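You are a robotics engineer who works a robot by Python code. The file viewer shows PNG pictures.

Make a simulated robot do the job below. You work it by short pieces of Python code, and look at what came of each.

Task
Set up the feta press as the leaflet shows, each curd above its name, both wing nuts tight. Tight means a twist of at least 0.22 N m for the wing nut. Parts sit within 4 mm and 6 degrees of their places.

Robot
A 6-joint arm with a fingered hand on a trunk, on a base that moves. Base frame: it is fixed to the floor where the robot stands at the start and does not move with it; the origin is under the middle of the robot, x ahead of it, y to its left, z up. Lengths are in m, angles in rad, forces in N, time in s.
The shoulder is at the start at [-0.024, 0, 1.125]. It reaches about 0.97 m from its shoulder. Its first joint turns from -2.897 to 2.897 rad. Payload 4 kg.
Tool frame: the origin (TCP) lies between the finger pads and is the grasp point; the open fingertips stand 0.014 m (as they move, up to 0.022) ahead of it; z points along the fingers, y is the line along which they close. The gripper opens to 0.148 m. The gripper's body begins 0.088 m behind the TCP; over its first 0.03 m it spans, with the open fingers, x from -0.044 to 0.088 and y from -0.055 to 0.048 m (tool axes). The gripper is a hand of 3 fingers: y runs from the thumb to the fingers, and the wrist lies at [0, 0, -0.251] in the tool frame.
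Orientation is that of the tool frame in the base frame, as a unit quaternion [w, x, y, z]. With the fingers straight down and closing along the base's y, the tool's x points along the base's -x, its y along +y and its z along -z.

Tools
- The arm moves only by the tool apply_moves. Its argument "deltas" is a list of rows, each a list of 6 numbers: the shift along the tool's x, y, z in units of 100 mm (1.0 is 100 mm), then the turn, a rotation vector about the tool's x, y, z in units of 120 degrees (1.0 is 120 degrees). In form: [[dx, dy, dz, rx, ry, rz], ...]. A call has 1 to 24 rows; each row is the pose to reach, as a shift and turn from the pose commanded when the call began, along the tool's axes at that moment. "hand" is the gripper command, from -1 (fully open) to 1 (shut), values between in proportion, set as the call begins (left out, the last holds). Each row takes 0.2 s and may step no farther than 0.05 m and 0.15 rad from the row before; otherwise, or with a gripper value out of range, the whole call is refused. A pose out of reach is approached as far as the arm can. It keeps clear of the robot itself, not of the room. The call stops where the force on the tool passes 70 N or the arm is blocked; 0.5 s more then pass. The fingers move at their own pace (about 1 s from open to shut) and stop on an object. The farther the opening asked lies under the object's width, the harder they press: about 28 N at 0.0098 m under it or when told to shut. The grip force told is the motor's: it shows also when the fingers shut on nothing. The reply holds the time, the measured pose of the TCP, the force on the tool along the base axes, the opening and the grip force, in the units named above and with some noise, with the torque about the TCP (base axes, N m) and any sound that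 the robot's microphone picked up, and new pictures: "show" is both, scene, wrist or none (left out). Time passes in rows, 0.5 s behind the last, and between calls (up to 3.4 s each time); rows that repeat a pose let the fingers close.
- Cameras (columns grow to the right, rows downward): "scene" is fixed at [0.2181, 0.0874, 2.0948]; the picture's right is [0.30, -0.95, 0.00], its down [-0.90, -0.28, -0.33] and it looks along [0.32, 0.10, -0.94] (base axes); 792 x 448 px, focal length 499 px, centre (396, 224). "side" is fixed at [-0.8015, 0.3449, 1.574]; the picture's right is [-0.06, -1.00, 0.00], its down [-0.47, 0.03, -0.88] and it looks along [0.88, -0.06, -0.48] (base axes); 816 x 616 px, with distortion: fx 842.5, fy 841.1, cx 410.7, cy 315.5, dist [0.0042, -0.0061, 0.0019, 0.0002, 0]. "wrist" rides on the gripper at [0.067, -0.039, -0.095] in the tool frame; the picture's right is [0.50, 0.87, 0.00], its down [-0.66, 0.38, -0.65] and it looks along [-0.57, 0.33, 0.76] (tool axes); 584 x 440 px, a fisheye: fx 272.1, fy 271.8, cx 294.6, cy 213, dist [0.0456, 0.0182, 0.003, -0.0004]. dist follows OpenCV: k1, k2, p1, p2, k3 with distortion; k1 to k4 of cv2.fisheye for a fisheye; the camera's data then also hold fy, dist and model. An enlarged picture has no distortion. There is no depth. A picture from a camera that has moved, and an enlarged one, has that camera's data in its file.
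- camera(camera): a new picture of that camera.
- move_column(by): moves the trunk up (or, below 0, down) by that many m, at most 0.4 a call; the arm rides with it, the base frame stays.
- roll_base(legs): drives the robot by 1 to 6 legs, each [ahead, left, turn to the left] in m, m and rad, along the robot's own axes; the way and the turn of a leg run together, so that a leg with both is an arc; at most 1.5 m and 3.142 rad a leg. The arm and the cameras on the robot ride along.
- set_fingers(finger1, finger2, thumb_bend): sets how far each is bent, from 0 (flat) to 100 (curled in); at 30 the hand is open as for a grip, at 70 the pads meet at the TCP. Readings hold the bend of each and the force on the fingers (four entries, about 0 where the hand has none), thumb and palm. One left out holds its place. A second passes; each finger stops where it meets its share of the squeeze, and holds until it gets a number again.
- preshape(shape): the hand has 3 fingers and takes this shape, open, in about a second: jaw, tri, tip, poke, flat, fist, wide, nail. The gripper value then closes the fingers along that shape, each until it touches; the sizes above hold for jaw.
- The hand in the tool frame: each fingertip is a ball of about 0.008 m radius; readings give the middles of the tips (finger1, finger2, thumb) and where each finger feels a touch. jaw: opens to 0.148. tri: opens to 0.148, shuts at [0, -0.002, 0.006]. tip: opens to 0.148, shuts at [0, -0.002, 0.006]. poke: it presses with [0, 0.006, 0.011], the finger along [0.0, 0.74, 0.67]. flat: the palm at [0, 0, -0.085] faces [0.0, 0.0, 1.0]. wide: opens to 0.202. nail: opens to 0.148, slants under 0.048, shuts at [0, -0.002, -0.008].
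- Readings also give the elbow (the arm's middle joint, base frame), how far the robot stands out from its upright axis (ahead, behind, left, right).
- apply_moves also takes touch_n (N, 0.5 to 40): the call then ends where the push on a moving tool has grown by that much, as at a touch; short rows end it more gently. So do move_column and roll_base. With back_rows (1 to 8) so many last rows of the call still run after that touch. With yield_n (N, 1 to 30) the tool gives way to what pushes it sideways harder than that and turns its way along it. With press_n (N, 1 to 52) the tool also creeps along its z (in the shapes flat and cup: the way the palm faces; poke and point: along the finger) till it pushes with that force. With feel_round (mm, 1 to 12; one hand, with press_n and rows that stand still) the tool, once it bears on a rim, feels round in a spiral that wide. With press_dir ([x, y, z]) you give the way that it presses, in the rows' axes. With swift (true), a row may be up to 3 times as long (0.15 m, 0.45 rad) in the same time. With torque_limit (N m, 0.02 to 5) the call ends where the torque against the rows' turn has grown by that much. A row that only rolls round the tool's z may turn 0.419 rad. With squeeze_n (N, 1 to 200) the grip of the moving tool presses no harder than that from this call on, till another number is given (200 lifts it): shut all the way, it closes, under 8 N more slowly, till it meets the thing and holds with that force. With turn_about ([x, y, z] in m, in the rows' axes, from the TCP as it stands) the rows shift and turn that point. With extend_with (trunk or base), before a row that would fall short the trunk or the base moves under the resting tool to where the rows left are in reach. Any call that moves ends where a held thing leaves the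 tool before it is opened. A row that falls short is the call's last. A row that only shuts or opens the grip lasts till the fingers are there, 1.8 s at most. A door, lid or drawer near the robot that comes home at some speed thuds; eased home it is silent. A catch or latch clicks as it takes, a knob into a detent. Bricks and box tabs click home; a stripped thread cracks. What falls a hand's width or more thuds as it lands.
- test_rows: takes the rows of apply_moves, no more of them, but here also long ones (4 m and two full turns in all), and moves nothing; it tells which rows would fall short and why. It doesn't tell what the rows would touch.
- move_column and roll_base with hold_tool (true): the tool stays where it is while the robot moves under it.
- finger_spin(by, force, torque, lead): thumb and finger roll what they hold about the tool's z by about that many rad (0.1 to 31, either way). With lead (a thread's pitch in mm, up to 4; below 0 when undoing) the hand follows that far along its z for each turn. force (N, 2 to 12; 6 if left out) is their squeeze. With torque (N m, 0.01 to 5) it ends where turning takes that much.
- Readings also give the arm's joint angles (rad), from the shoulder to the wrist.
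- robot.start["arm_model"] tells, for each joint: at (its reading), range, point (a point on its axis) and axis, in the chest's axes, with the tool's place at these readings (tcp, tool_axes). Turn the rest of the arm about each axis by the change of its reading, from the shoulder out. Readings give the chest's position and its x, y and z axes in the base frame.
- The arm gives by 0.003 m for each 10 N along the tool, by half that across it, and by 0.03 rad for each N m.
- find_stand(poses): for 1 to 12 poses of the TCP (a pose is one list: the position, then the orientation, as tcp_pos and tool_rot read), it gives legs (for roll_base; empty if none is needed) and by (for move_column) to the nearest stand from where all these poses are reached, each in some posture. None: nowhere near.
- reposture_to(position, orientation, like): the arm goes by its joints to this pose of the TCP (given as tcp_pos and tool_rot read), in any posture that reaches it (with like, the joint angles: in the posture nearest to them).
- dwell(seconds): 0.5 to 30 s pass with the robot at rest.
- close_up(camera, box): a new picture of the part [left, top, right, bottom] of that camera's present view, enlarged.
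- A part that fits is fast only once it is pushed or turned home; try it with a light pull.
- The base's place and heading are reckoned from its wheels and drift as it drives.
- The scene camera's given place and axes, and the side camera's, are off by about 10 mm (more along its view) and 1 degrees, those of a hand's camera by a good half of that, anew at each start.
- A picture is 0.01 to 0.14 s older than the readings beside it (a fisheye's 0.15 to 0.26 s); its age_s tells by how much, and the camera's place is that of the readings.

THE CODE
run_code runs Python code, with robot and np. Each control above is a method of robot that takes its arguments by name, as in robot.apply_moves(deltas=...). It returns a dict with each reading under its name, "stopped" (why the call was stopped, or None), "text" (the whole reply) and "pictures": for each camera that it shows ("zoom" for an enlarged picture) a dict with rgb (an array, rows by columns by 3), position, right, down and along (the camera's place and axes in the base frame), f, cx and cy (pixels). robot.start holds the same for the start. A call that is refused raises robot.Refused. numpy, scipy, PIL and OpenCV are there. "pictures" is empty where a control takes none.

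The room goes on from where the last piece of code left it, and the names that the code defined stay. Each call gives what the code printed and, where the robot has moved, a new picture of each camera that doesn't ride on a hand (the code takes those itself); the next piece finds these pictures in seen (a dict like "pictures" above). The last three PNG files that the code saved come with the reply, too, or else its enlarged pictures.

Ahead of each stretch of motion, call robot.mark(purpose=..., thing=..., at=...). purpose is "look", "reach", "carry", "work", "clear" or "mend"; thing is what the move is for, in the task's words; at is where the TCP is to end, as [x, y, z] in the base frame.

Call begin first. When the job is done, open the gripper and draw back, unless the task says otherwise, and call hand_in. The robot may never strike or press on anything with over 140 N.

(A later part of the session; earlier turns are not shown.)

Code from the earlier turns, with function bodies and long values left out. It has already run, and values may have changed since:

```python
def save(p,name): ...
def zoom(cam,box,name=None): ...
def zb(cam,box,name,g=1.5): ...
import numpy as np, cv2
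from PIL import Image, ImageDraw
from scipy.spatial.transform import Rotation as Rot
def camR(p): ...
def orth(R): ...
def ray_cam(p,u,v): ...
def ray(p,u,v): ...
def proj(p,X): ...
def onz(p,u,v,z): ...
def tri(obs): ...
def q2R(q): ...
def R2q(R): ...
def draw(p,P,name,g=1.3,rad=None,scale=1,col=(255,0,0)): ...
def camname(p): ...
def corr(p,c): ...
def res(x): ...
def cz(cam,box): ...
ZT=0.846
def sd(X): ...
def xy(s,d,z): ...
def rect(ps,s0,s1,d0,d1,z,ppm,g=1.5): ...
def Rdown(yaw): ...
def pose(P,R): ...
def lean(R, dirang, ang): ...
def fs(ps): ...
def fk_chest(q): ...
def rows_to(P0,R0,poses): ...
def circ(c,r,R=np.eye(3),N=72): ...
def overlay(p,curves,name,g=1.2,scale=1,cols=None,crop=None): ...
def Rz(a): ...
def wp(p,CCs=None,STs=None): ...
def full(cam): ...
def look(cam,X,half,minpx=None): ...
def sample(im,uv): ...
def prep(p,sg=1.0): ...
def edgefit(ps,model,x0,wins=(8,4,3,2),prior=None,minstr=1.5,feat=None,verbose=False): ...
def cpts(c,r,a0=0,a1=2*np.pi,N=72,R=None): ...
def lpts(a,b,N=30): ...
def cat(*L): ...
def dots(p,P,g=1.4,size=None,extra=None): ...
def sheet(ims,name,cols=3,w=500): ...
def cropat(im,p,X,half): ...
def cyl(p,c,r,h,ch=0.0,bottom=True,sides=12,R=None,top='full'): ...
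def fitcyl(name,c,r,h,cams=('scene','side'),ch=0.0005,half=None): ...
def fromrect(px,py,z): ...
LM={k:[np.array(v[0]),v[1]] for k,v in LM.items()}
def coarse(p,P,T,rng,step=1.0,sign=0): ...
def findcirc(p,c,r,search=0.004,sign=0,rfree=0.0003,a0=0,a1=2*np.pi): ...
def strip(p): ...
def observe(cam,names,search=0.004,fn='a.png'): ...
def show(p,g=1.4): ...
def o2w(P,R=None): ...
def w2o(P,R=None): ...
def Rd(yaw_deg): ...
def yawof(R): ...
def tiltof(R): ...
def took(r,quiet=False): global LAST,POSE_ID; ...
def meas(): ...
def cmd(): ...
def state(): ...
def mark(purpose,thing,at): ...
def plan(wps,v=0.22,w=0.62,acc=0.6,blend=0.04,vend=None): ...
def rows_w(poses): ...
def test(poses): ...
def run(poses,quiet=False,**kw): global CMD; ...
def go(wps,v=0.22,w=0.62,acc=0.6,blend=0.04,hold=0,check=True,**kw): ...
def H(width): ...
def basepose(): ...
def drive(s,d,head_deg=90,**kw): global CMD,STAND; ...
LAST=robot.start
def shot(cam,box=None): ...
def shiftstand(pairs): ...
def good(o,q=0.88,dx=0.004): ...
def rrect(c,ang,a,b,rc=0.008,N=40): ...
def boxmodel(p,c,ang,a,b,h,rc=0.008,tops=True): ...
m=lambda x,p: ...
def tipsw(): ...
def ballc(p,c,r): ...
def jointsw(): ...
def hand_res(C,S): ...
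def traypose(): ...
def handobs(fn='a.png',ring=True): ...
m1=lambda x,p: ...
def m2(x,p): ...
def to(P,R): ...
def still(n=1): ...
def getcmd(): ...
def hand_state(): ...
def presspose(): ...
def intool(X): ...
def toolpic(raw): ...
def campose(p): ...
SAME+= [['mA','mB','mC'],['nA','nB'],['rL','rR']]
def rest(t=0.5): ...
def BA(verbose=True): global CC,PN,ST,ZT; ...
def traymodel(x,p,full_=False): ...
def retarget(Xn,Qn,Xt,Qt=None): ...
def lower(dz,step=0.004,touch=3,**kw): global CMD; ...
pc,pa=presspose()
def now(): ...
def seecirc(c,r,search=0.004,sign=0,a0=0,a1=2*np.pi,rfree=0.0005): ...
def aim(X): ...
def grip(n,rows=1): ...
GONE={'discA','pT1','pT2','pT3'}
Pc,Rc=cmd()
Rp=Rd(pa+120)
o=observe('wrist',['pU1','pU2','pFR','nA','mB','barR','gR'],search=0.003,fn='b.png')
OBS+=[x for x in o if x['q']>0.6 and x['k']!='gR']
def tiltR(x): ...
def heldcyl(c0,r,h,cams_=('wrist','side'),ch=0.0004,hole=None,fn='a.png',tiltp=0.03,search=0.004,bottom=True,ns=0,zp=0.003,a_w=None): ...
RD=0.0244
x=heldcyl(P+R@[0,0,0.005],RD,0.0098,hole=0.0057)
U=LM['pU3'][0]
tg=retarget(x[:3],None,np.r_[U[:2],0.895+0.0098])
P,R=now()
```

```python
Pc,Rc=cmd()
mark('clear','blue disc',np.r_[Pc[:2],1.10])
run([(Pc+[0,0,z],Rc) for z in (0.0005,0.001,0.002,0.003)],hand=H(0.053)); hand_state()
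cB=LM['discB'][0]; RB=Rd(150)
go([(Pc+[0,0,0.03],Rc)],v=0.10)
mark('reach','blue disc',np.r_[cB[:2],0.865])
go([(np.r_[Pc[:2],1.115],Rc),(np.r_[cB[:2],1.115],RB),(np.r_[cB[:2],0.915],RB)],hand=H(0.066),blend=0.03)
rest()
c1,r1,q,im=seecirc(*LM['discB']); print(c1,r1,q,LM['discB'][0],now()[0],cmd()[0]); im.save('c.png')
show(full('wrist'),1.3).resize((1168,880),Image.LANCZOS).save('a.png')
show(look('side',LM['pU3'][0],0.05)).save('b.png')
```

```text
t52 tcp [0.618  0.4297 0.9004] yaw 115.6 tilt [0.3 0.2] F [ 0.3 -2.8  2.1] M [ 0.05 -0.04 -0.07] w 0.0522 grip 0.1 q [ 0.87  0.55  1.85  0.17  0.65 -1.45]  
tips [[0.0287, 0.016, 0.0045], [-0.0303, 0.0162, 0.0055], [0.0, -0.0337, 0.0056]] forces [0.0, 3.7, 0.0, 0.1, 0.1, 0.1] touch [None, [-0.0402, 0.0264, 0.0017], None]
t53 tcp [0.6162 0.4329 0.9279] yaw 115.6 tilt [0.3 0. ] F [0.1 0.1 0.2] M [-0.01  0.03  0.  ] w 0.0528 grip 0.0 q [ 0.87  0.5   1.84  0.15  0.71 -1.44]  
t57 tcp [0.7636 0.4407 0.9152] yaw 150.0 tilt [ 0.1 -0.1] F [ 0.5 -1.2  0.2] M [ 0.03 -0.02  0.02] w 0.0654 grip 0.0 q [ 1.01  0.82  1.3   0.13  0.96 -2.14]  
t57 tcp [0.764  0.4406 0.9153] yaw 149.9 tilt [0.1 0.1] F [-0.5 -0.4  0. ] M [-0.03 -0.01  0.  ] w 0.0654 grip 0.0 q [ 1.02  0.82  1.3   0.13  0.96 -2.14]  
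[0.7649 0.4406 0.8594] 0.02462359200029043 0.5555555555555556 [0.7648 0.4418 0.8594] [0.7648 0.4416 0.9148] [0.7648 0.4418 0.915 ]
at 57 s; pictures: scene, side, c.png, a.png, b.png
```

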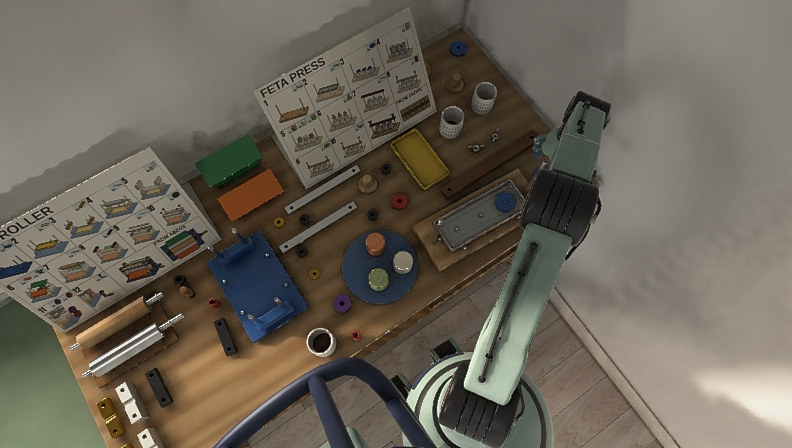

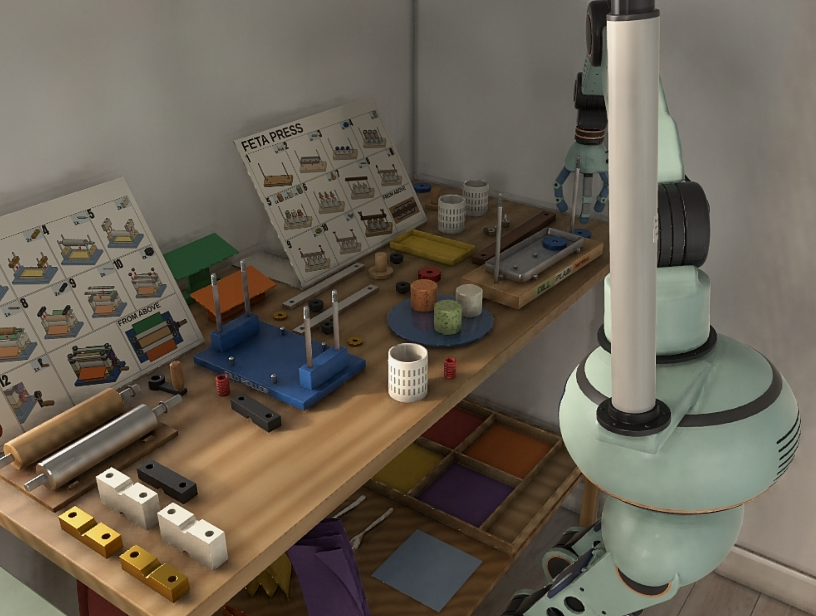

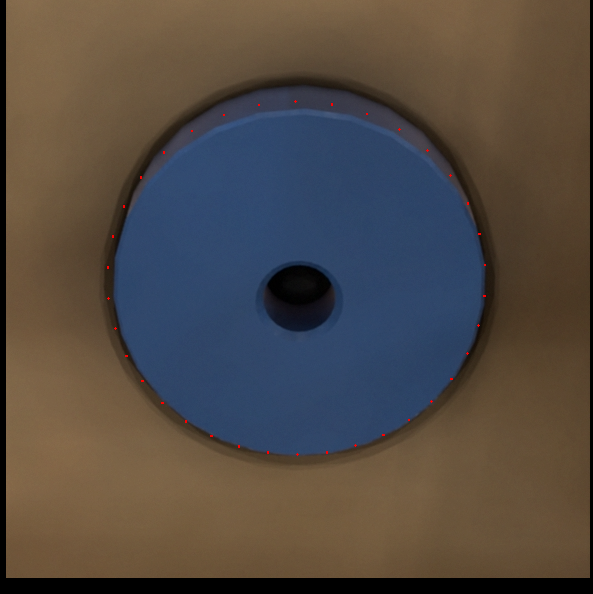

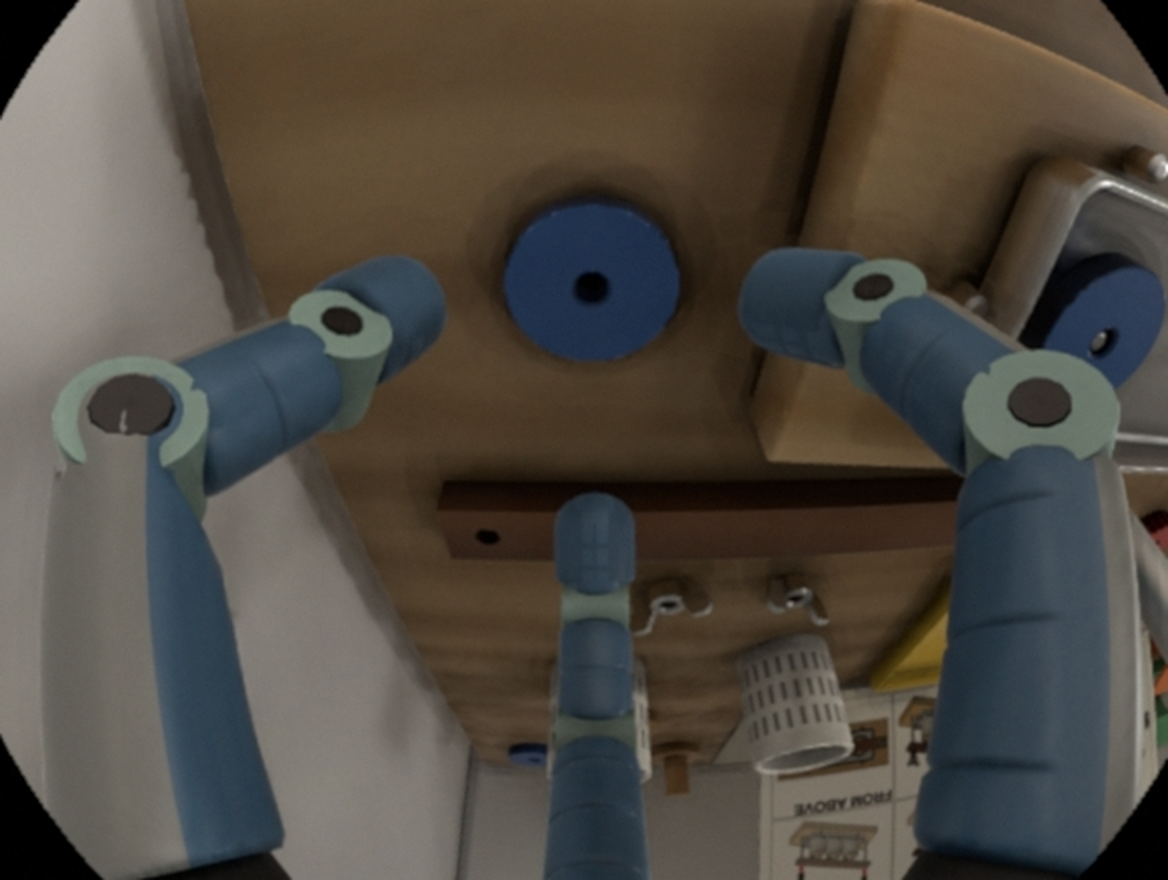

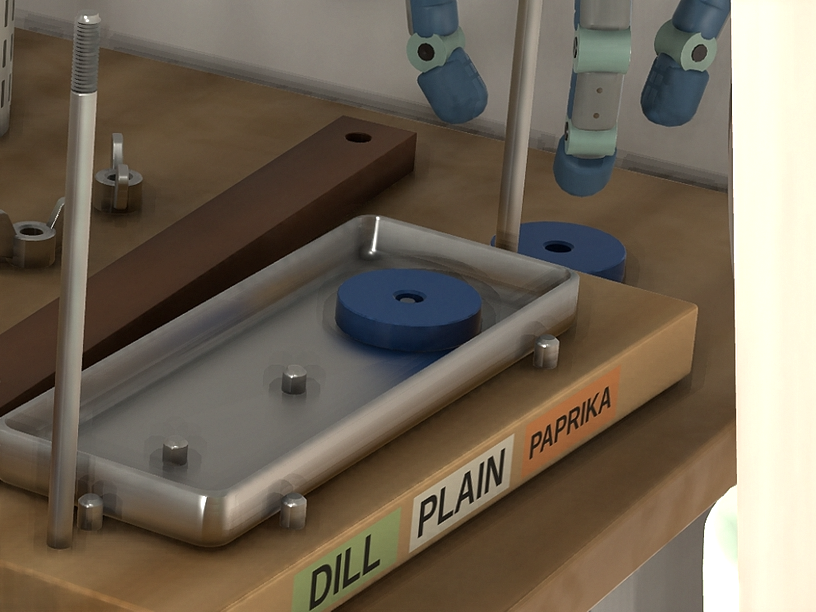

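```python
o=observe('wrist',['nA','nB','mB','barR','pFR'],search=0.003,fn='b.png')
OBS+=[x for x in o if x['q']>0.7]; BA()
P,R=now(); x=heldcyl(LM['discB'][0],RD,0.0098,cams_=('wrist',),hole=0.0057,tiltp=0.002,zp=0.0002,fn='c.png')
c1=x[:3] if np.linalg.norm(x[:3]-LM['discB'][0])<0.002 else LM['discB'][0]
go([(aim(np.r_[c1[:2],ZT+0.0150]),None)],v=0.10); hand_state()
grip(10); GONE.add('discB')
Pc,Rc=cmd(); U=LM['pU2'][0]; Rp=Rd(pa+120)
mark('carry','blue disc',np.r_[U[:2],0.899])
go([(Pc+[0,0,0.04],None)],v=0.12,acc=0.4); hand_state()
assert LAST['finger_force']>6 and LAST['width']>0.04
go([(np.r_[Pc[:2],1.115],None),(np.r_[U[:2],1.115],Rp),(np.r_[U[:2],0.925],Rp)],acc=0.5,blend=0.03)
rest(); P,R=now()
x=heldcyl(P+R@[0,0,0.005],RD,0.0098,hole=0.0057)
```

```text
scene [ -2.1  -2.   31.1 -11.7  12.4   3.8] +- [2.1 2.3 1.  1.7 1.8 1.2]
side [-0.5  3.2 13.1  2.5  0.8 -0.9] +- [1.8 1.3 1.7 0.7 1.2 1.2]
wrist [ 0.1 -1.7 16.6  3.3 -5.1  6.4] +- [0.6 0.7 0.7 0.8 0.8 0.8]
stand 1 [ 0.0041 -0.0046  0.0268]
ZT 0.8495 +- 0.0007; median err 0.07 mm []
  pose 11 [-0.1  4.4 -2.8  0.1  0.7  0.4]
  pose 12 [-0.1 -0.3  0.2  0.6 -0.2  0.1]
  pose 19 [-0.   0.1 -0.  -0.1 -0.1  0.2]
  pose 26 [ 0.1 -0.1  0.2 -0.1  0.1 -0. ]
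  pose 32 [-0.1  0.2 -0.3 -0.4  0.1 -0.3]
held: top [0.7648 0.4409 0.8601] tilt deg [ 3.2603 -0.0026] inl 0.72 in tool [ 0.5074 -0.271  54.7298]
t58 tcp [0.7641 0.4387 0.8642] yaw 149.9 tilt [0.1 0.1] F [-0.3 -0.1  2.3] M [ 0.02  0.03 -0.01] w 0.0652 grip 0.1 q [ 1.01  0.89  1.3   0.14  0.88 -2.15]  
tips [[0.0351, 0.0204, 0.006], [-0.0347, 0.0212, 0.0064], [0.0001, -0.0413, 0.0055]] forces [0.7, 1.0, 0.1, 0.0, 0.1, 0.0] touch [[0.0352, 0.022, 0.0143], [-0.0361, 0.0213, 0.0144], None]
t60 tcp [0.7639 0.4386 0.8638] yaw 149.9 tilt [-0.   0.2] F [-0.1 -0.5  1. ] M [0.04 0.01 0.05] w 0.0444 grip 10.9 q [ 1.01  0.89  1.3   0.14  0.88 -2.15]  
tips [[0.0256, 0.0156, 0.0059], [-0.0254, 0.0154, 0.0057], [-0.0001, -0.0282, 0.0058]] forces [7.0, 7.4, 0.0, 0.0, 6.4, 0.0] touch [[0.0212, 0.0136, 0.0069], [-0.0218, 0.013, 0.0072], [0.0008, -0.0234, 0.0069]]
t61 tcp [0.7653 0.4422 0.9051] yaw 149.9 tilt [0.1 0.1] F [-0.3  0.2  0.2] M [-0.02 -0.01  0.  ] w 0.044 grip 10.0 q [ 1.01  0.83  1.29  0.14  0.95 -2.14]  
tips [[0.0256, 0.0156, 0.0059], [-0.0254, 0.0154, 0.0057], [-0.0001, -0.0284, 0.0061]] forces [8.5, 8.9, 0.0, 0.0, 8.3, 0.0] touch [[0.0215, 0.0127, 0.0055], [-0.0199, 0.0126, 0.0058], [-0.0001, -0.0231, 0.0063]]
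t63 tcp [0.5846 0.439  1.1126] yaw 120.9 tilt [0.5 0.1] F [ 0.3  0.6 -0.1] M [-0.03  0.   -0.01] w 0.0227 grip 0.0 q [ 0.86  0.2   1.72  0.1   1.13 -1.44] STOP: stopped in row 12: the held thing left the tool; the commanded pose is now the measured one SOUND ['heard: thud']
t64 tcp [0.5834 0.4393 1.1131] yaw 121.0 tilt [0.6 0.1] F [ 0.2 -0.5 -0.6] M [-0.05  0.04  0.01] w 0.0002 grip 0.4 q [ 0.86  0.2   1.72  0.1   1.13 -1.44]  
held: top [0.5842 0.4363 1.1108] tilt deg [-4.3164  1.9059] inl 0.29 in tool [ 1.226  -1.2765  3.2281]
at 64 s; pictures: scene, side, b.png, c.png, a.png
```

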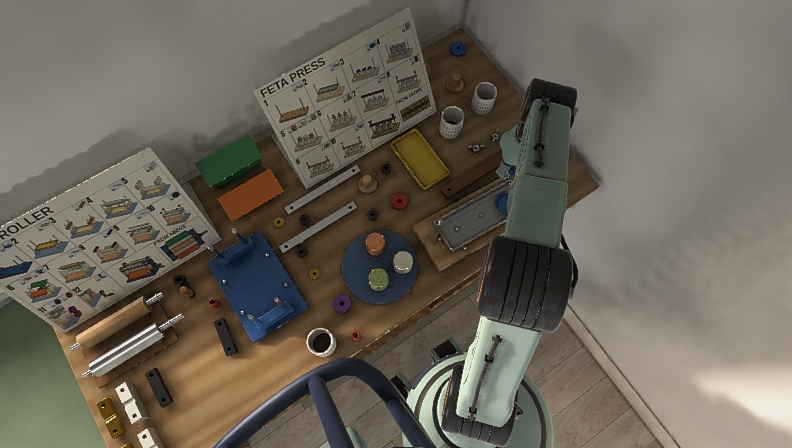

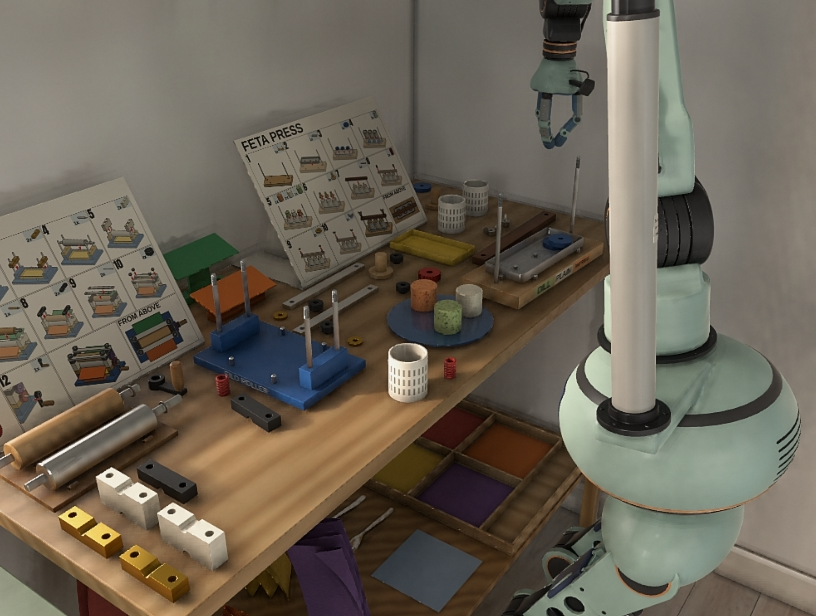

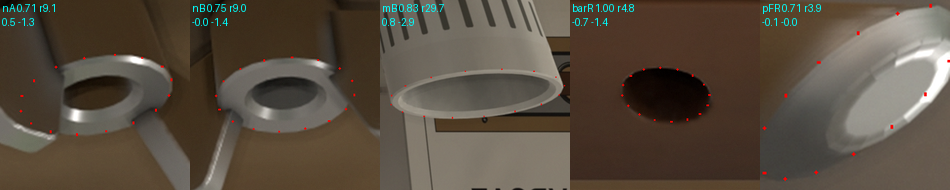

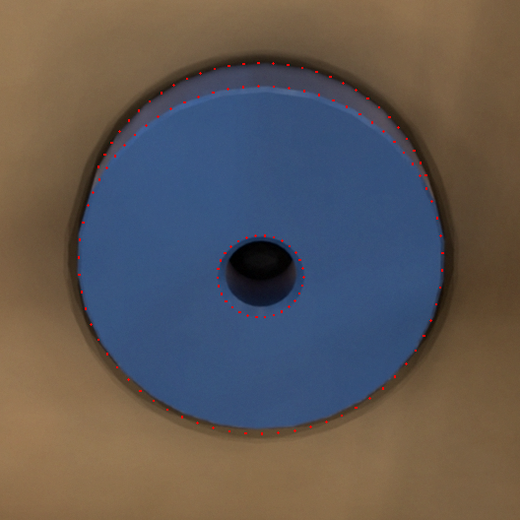

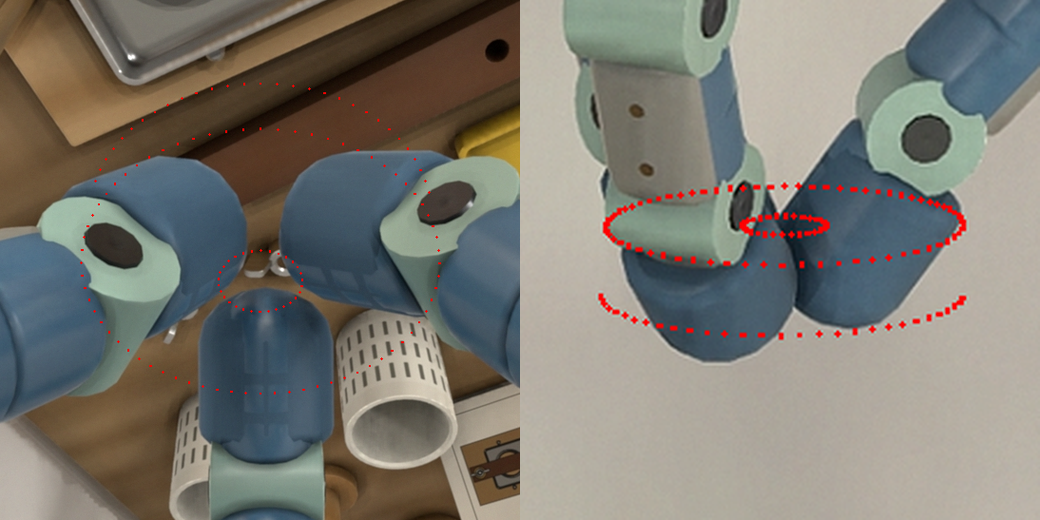

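```python
show(look('side',LM['pU3'][0],0.05)).save('b.png')
show(full('wrist'),1.3).resize((1168,880),Image.LANCZOS).save('a.png')
show(look('wrist',LM['pU3'][0],0.07),1.6).save('c.png')
```

```text
at 64 s; pictures: b.png, a.png, c.png
```

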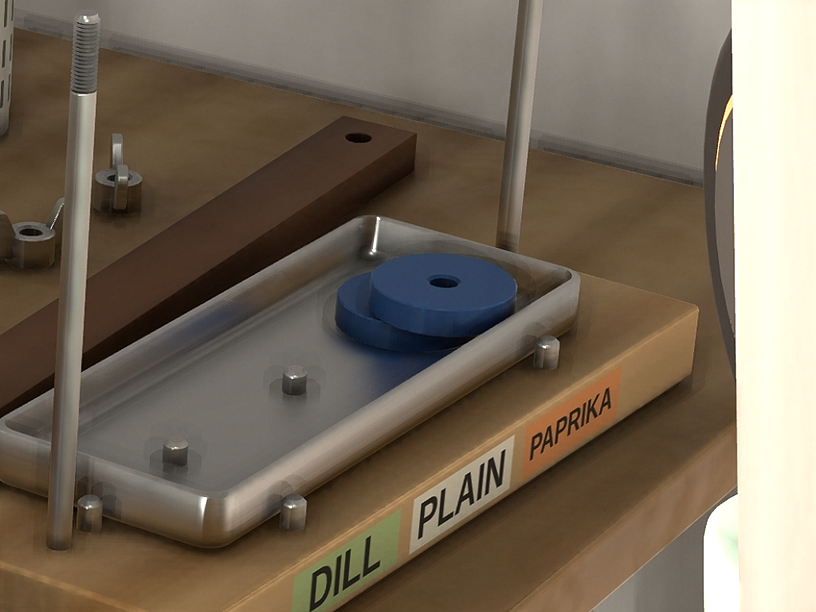

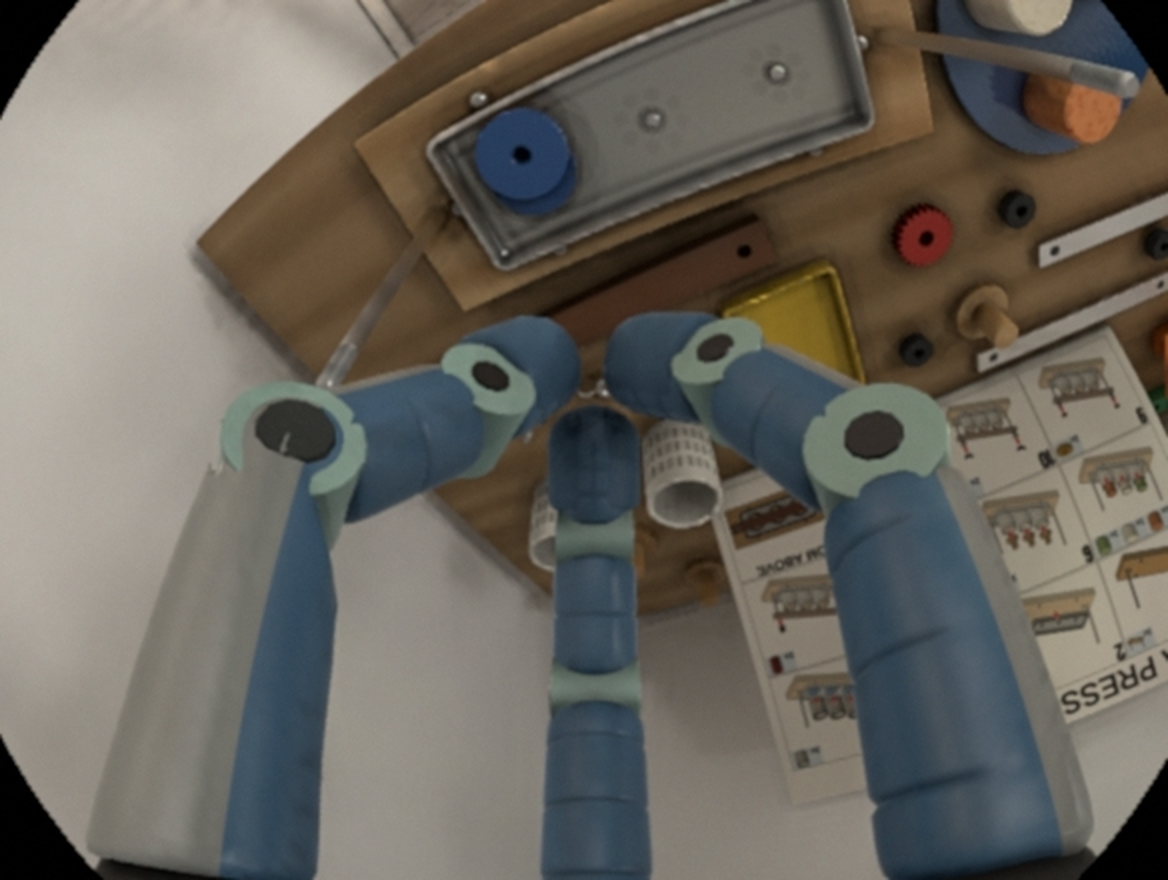

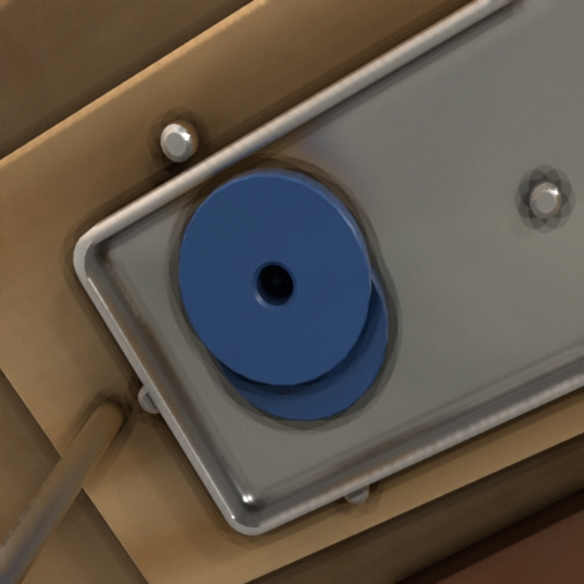

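```python
o=observe('wrist',['pU1','pU2','pFR','barL','gR','al2','al4','mB','rL','pL'],search=0.003,fn='b.png')
OBS+=[x for x in o if x['q']>0.8]; BA(); pc,pa=presspose()
ZF=ZT+0.0295+0.003
c0=onz(wp(full('wrist')),261,77.5,ZF+0.0196)
x=heldcyl(c0,RD,0.0098,hole=0.0057,tiltp=0.01,bottom=False,search=0.002)
Qp=Rz(np.radians(pa)); print('upper disc vs right pin',Qp.T@(x[:3]-LM['pU3'][0])*1e3, 'height over floor',x[2]-ZF)
print(fs([pose(*w2o(np.r_[LM['discC'][0][:2],0.865],Rd(90)))]),LM['discC'][0],basepose())
```

```text
scene [ -1.    0.   30.8 -10.   11.4   4.8] +- [1.9 1.8 1.  1.3 1.5 1.1]
side [-0.8  3.4 12.4  2.7  0.8  0. ] +- [1.8 1.3 1.7 0.7 1.1 1.1]
wrist [ 0.2 -2.  16.7  2.4 -4.9  7.4] +- [0.5 0.7 0.7 0.8 0.8 0.7]
stand 1 [ 0.0039 -0.0041  0.0263]
ZT 0.8495 +- 0.0007; median err 0.08 mm []
  pose 12 [-0.2 -0.4  0.2  0.7 -0.3  0.2]
  pose 19 [-0.   0.1 -0.1 -0.2 -0.1 -0.2]
  pose 26 [-0.1 -0.1  0.1  0.  -0.  -0.1]
  pose 32 [-0.2  0.1 -0.4 -0.3 -0.1 -0.4]
  pose 37 [ 1.   0.2  0.4 -0.2  0.5  0.7]
held: top [0.6173 0.4183 0.9025] tilt deg [ 1.0562 -0.8149] inl 0.58 in tool [-15.1392 -33.021  211.8166]
upper disc vs right pin [ -0.3081 -14.3922  12.9529] height over floor 0.02056453899177979
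None [0.8192 0.8924 0.8594] [0.2416 0.1356 1.5635]
at 64 s; pictures: scene, side, b.png, a.png
```

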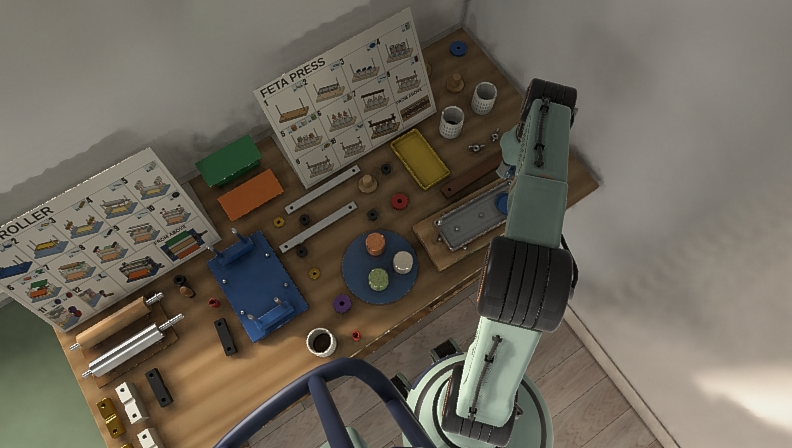

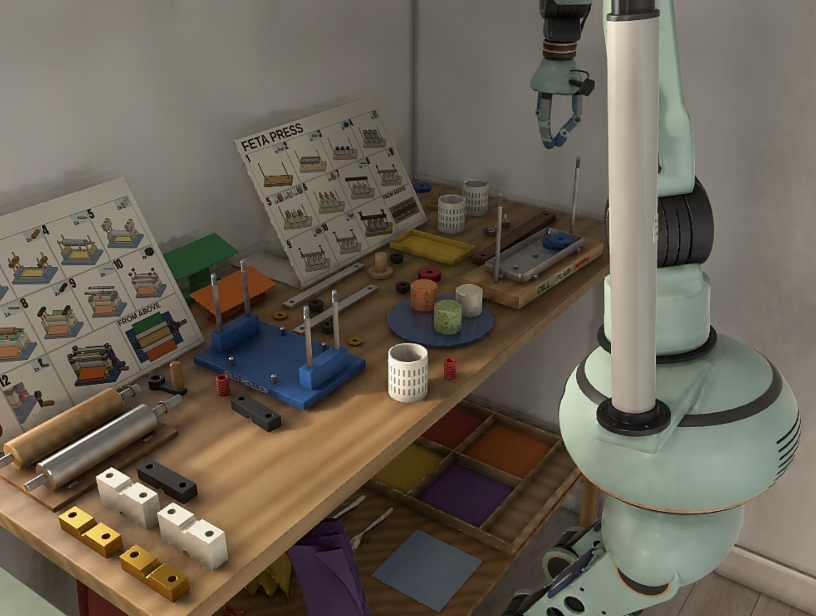

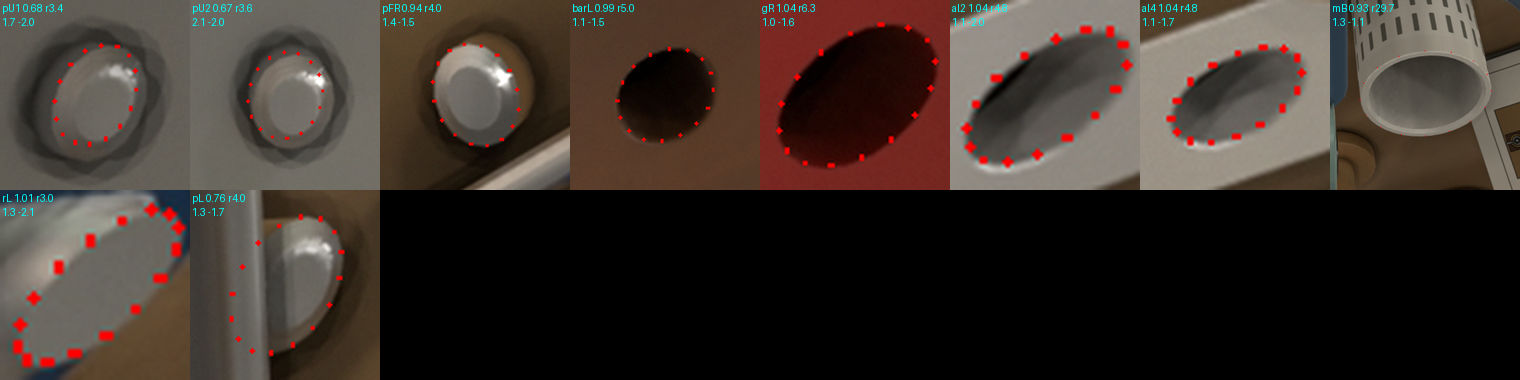

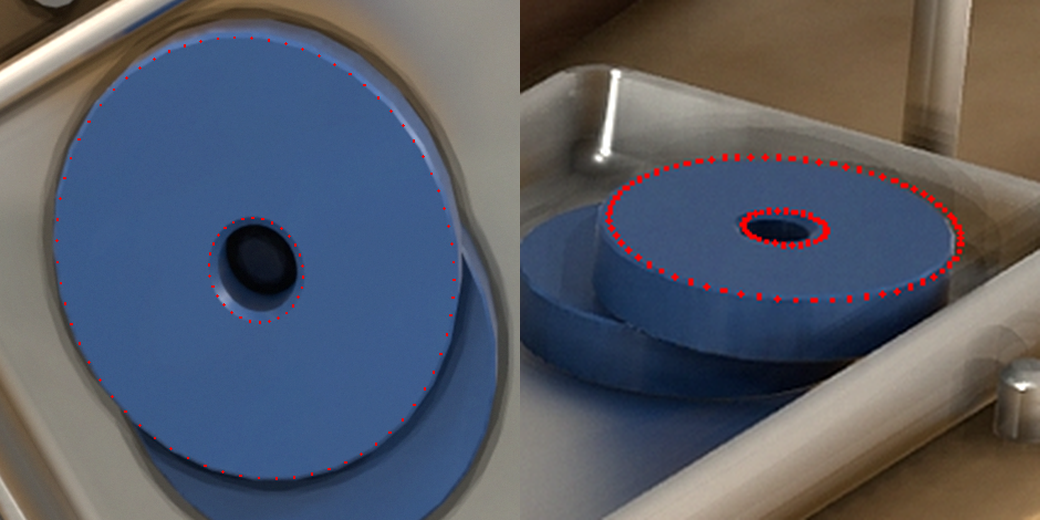

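```python
CMD=getcmd(); U=LM['pU3'][0]; Rp=Rd(pa+120)
A=np.r_[U[:2],0]+Qp@[-0.0003,-0.0115,0]; A[2]=0.9025+0.014+0.008
mark('mend','blue disc',A-[0,0,0.008])
go([(np.r_[A[:2],1.06],Rp),(A,Rp)],blend=0.02)
r=lower(0.013,step=0.003,touch=3); hand_state()
Pc,Rc=cmd(); dv=Qp@[0,0.0138,0]
mark('mend','blue disc',Pc+dv)
r=run([(Pc+dv*f-[0,0,0.0005],Rc) for f in (0.1,0.3,0.55,0.8,0.95,1,1)]); hand_state()
P,R=now(); x=heldcyl(np.r_[U[:2],0.9022],RD,0.0098,cams_=('side',),tiltp=0.001,zp=0.0003,bottom=False,search=0.005)
show(full('wrist'),1.3).resize((1168,880),Image.LANCZOS).save('b.png')
```

```text
t66 tcp [0.6182 0.4228 0.924 ] yaw 115.8 tilt [-0.1 -0.1] F [ 0.   0.  -0.3] M [0.01 0.01 0.  ] w 0.0 grip 10.1 q [ 0.89  0.5   1.86  0.16  0.7  -1.46]  
t67 tcp [0.6178 0.4216 0.9191] yaw 115.8 tilt [0. 0.] F [-0.2  0.4  0.5] M [-0.02 -0.01  0.01] w 0.0 grip 10.0 q [ 0.89  0.51  1.87  0.16  0.69 -1.47] STOP: stopped in row 4: the force on the tool changed by as much as was asked; the commanded pose now lies on the row's line, as far along as the tool got 
  went down 4.8 mm
tips [[0.0058, 0.0037, 0.0062], [-0.0065, 0.0035, 0.0065], [0.0004, -0.0058, 0.0056]] forces [0.1, 0.0, 0.0, 0.0, 0.1, 0.0] touch None
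t68 tcp [0.6177 0.4358 0.919 ] yaw 115.8 tilt [0. 0.] F [ 0.2 -0.4 -0.2] M [ 0.02 -0.02 -0.03] w 0.0 grip 10.2 q [ 0.87  0.52  1.83  0.16  0.7  -1.44]  
tips [[0.0051, 0.0028, 0.0064], [-0.0065, 0.0035, 0.0065], [0.0004, -0.0058, 0.0056]] forces [0.0, 0.0, 0.1, 0.0, 0.0, 0.0] touch None
held: top [0.6314 0.4342 0.9022] tilt deg [0.0002 0.0043] inl 0.41 in tool [-10.266   -7.0413  18.704 ]
at 69 s; pictures: scene, side, a.png, b.png
```

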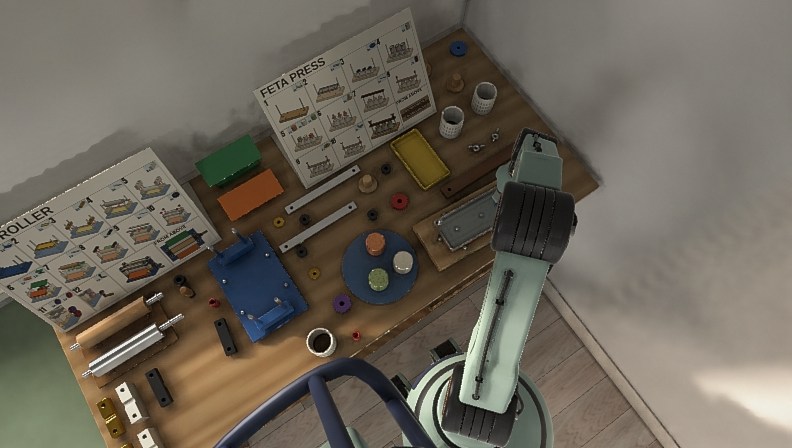

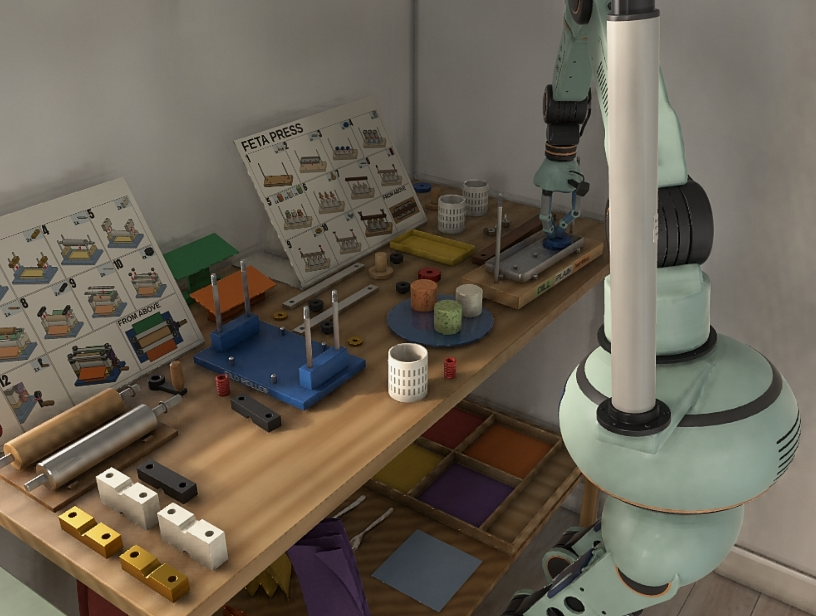

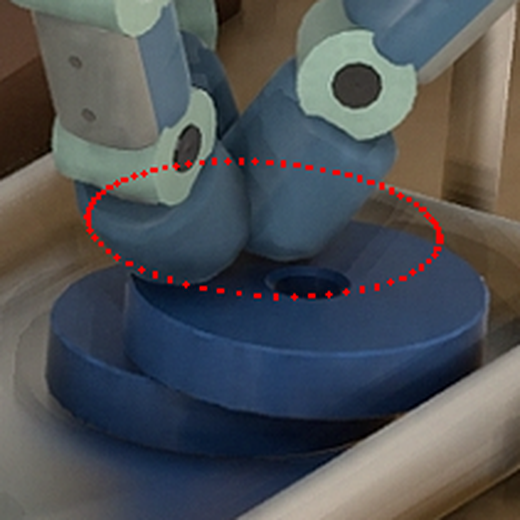

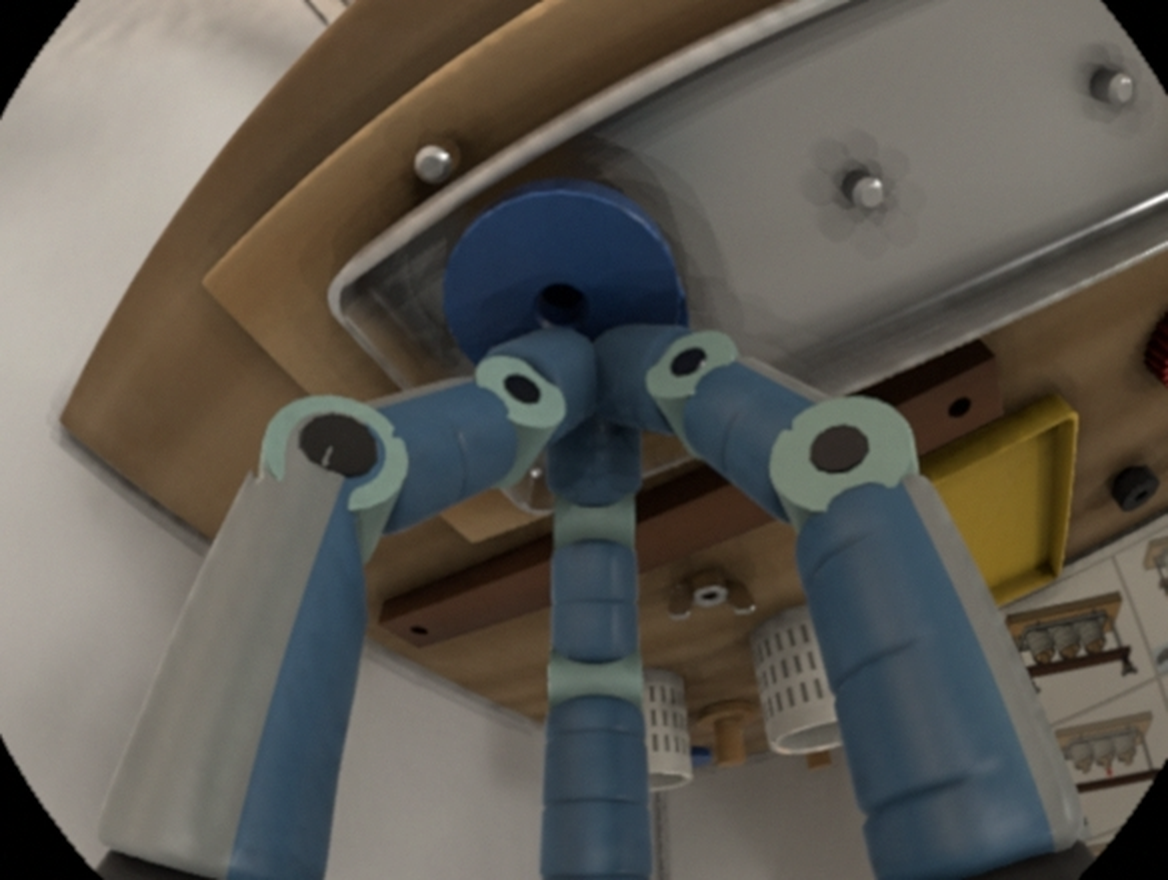

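```python
Pc,Rc=cmd()
mark('mend','blue disc',Pc+dv)
r=run([(Pc+dv*f,Rc) for f in (0,0,0,0,0.1,0.3,0.55,0.8,0.95,1,1)],press_n=4); hand_state(); print(r['text'].split('\n')[-1])
CMD=getcmd(); print(cmd()[0])
show(look('side',np.r_[U[:2],0.9],0.04),1.6).save('a.png')
show(full('wrist'),1.3).resize((1168,880),Image.LANCZOS).save('b.png')
```

```text
t71 tcp [0.6204 0.4484 0.9195] yaw 115.8 tilt [0. 0.] F [-0.6 -1.5  5.8] M [-0.01 -0.01 -0.03] w 0.0 grip 9.7 q [ 0.85  0.54  1.8   0.15  0.72 -1.41]  
tips [[0.0051, 0.0028, 0.0064], [-0.006, 0.0035, 0.0058], [0.0004, -0.0058, 0.0056]] forces [0.0, 0.1, 0.0, 0.1, 0.0, 0.0] touch None
chest axes: [[0.6432, 0.7543, -0.132], [-0.7609, 0.6488, -0.0002], [0.0855, 0.1006, 0.9913]]
[0.6191 0.4487 0.9177]
at 71 s; pictures: scene, side, a.png, b.png
```

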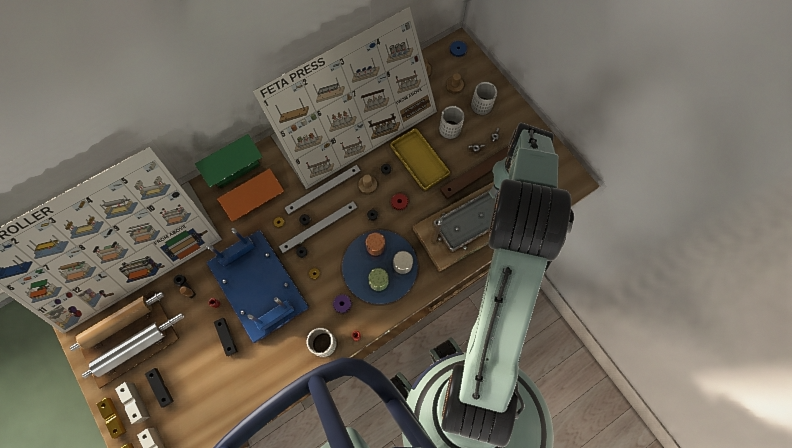

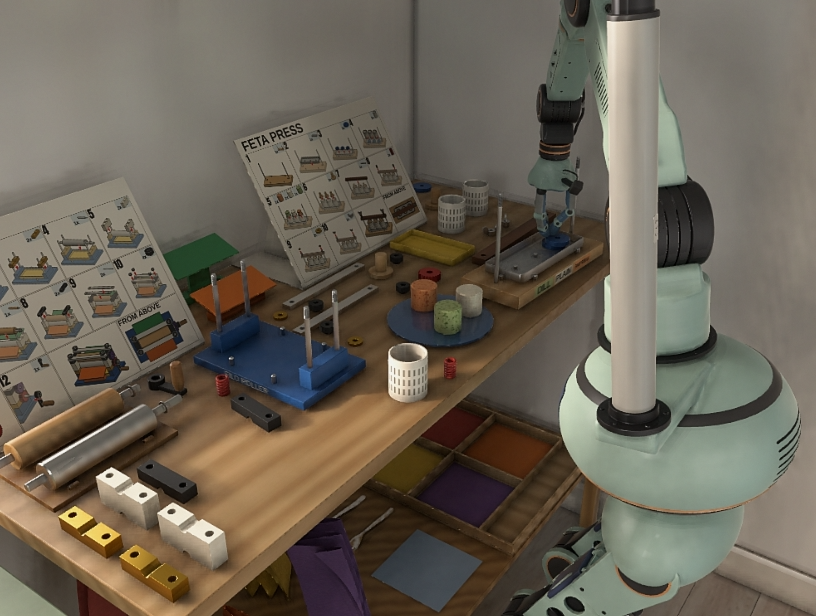

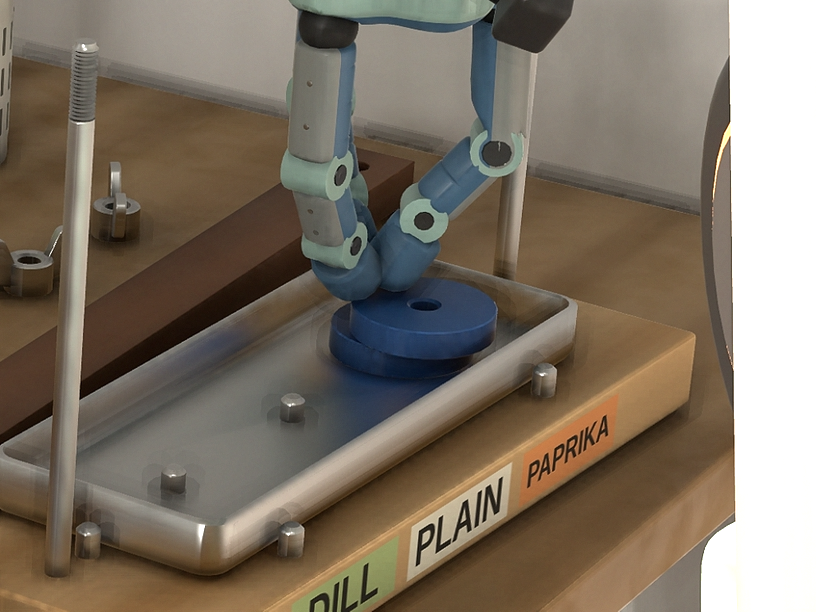

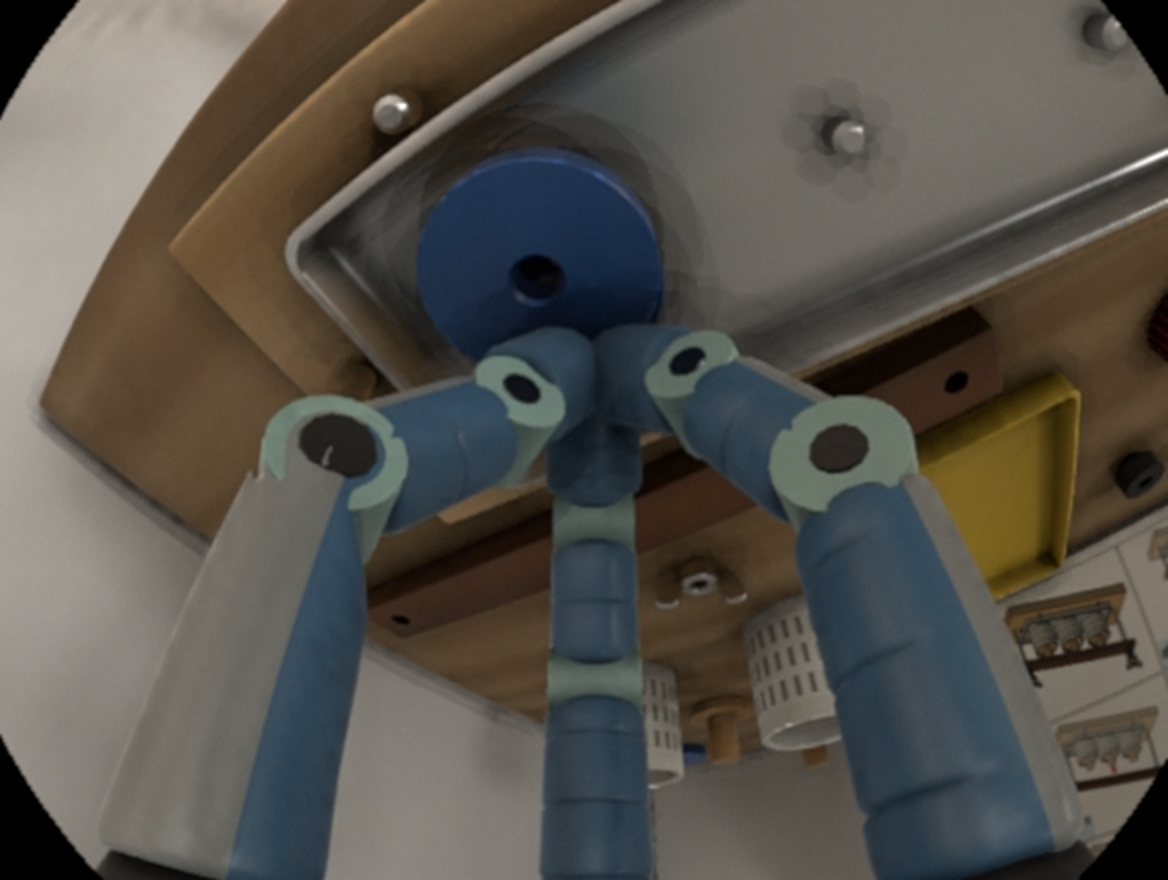

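```python
Pc,Rc=cmd(); C0=np.r_[U[:2],0.9142]
mark('mend','blue disc',C0)
run([(Pc+[0,0,0.004],Rc)]+[(Pc+(C0-Pc)*f*np.array([1,1,0])+[0,0,0.005],Rc) for f in (0.3,0.7,1.0)]+[(C0+[0,0,0.004],Rc),(C0,Rc)],hand=H(0.069)); hand_state()
run(still(1),hand=H(0.049)); hand_state()
rest(); P,R=now()
x=heldcyl(np.r_[U[:2],0.9022],RD,0.0098,hole=0.0057,tiltp=0.005,zp=0.0005,bottom=False,search=0.004)
print(Qp.T@(x[:3]-U)*1e3)
show(look('side',np.r_[U[:2],0.9],0.04),1.6).save('b.png')
```

```text
t73 tcp [0.6188 0.4335 0.9141] yaw 115.8 tilt [0. 0.] F [-0.   0.6 -0.5] M [ 0.02  0.01 -0.04] w 0.0692 grip 0.0 q [ 0.87  0.53  1.84  0.16  0.69 -1.45]  
tips [[0.037, 0.0208, 0.0064], [-0.0357, 0.0206, 0.0066], [0.0002, -0.0432, 0.0062]] forces [0.1, 0.1, 0.0, 0.1, 0.0, 0.0] touch None
t74 tcp [0.6188 0.4321 0.9156] yaw 115.8 tilt [0. 0.] F [0.1 0.2 3.3] M [-0.08  0.01  0.  ] w 0.0442 grip 1.9 q [ 0.87  0.53  1.84  0.16  0.7  -1.45]  
tips [[0.023, 0.0139, 0.0051], [-0.0221, 0.0129, 0.0035], [-0.0001, -0.0284, 0.005]] forces [1.3, 0.1, 0.0, 0.0, 2.4, 0.1] touch [[0.0217, 0.0115, 0.0124], None, [0.0002, -0.0281, 0.0118]]
t75 tcp [0.6189 0.4323 0.9157] yaw 115.8 tilt [ 0.1 -0.1] F [-0.3  0.9  2.2] M [-0.06  0.01 -0.05] w 0.0456 grip 1.0 q [ 0.87  0.53  1.84  0.16  0.7  -1.44]  
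held: top [0.6166 0.4283 0.9031] tilt deg [-1.0942  0.8524] inl 0.47 in tool [ 4.4535 -4.8969 12.8501]
[-1.7219 -4.5167 13.4987]
at 75 s; pictures: scene, side, a.png, b.png
```

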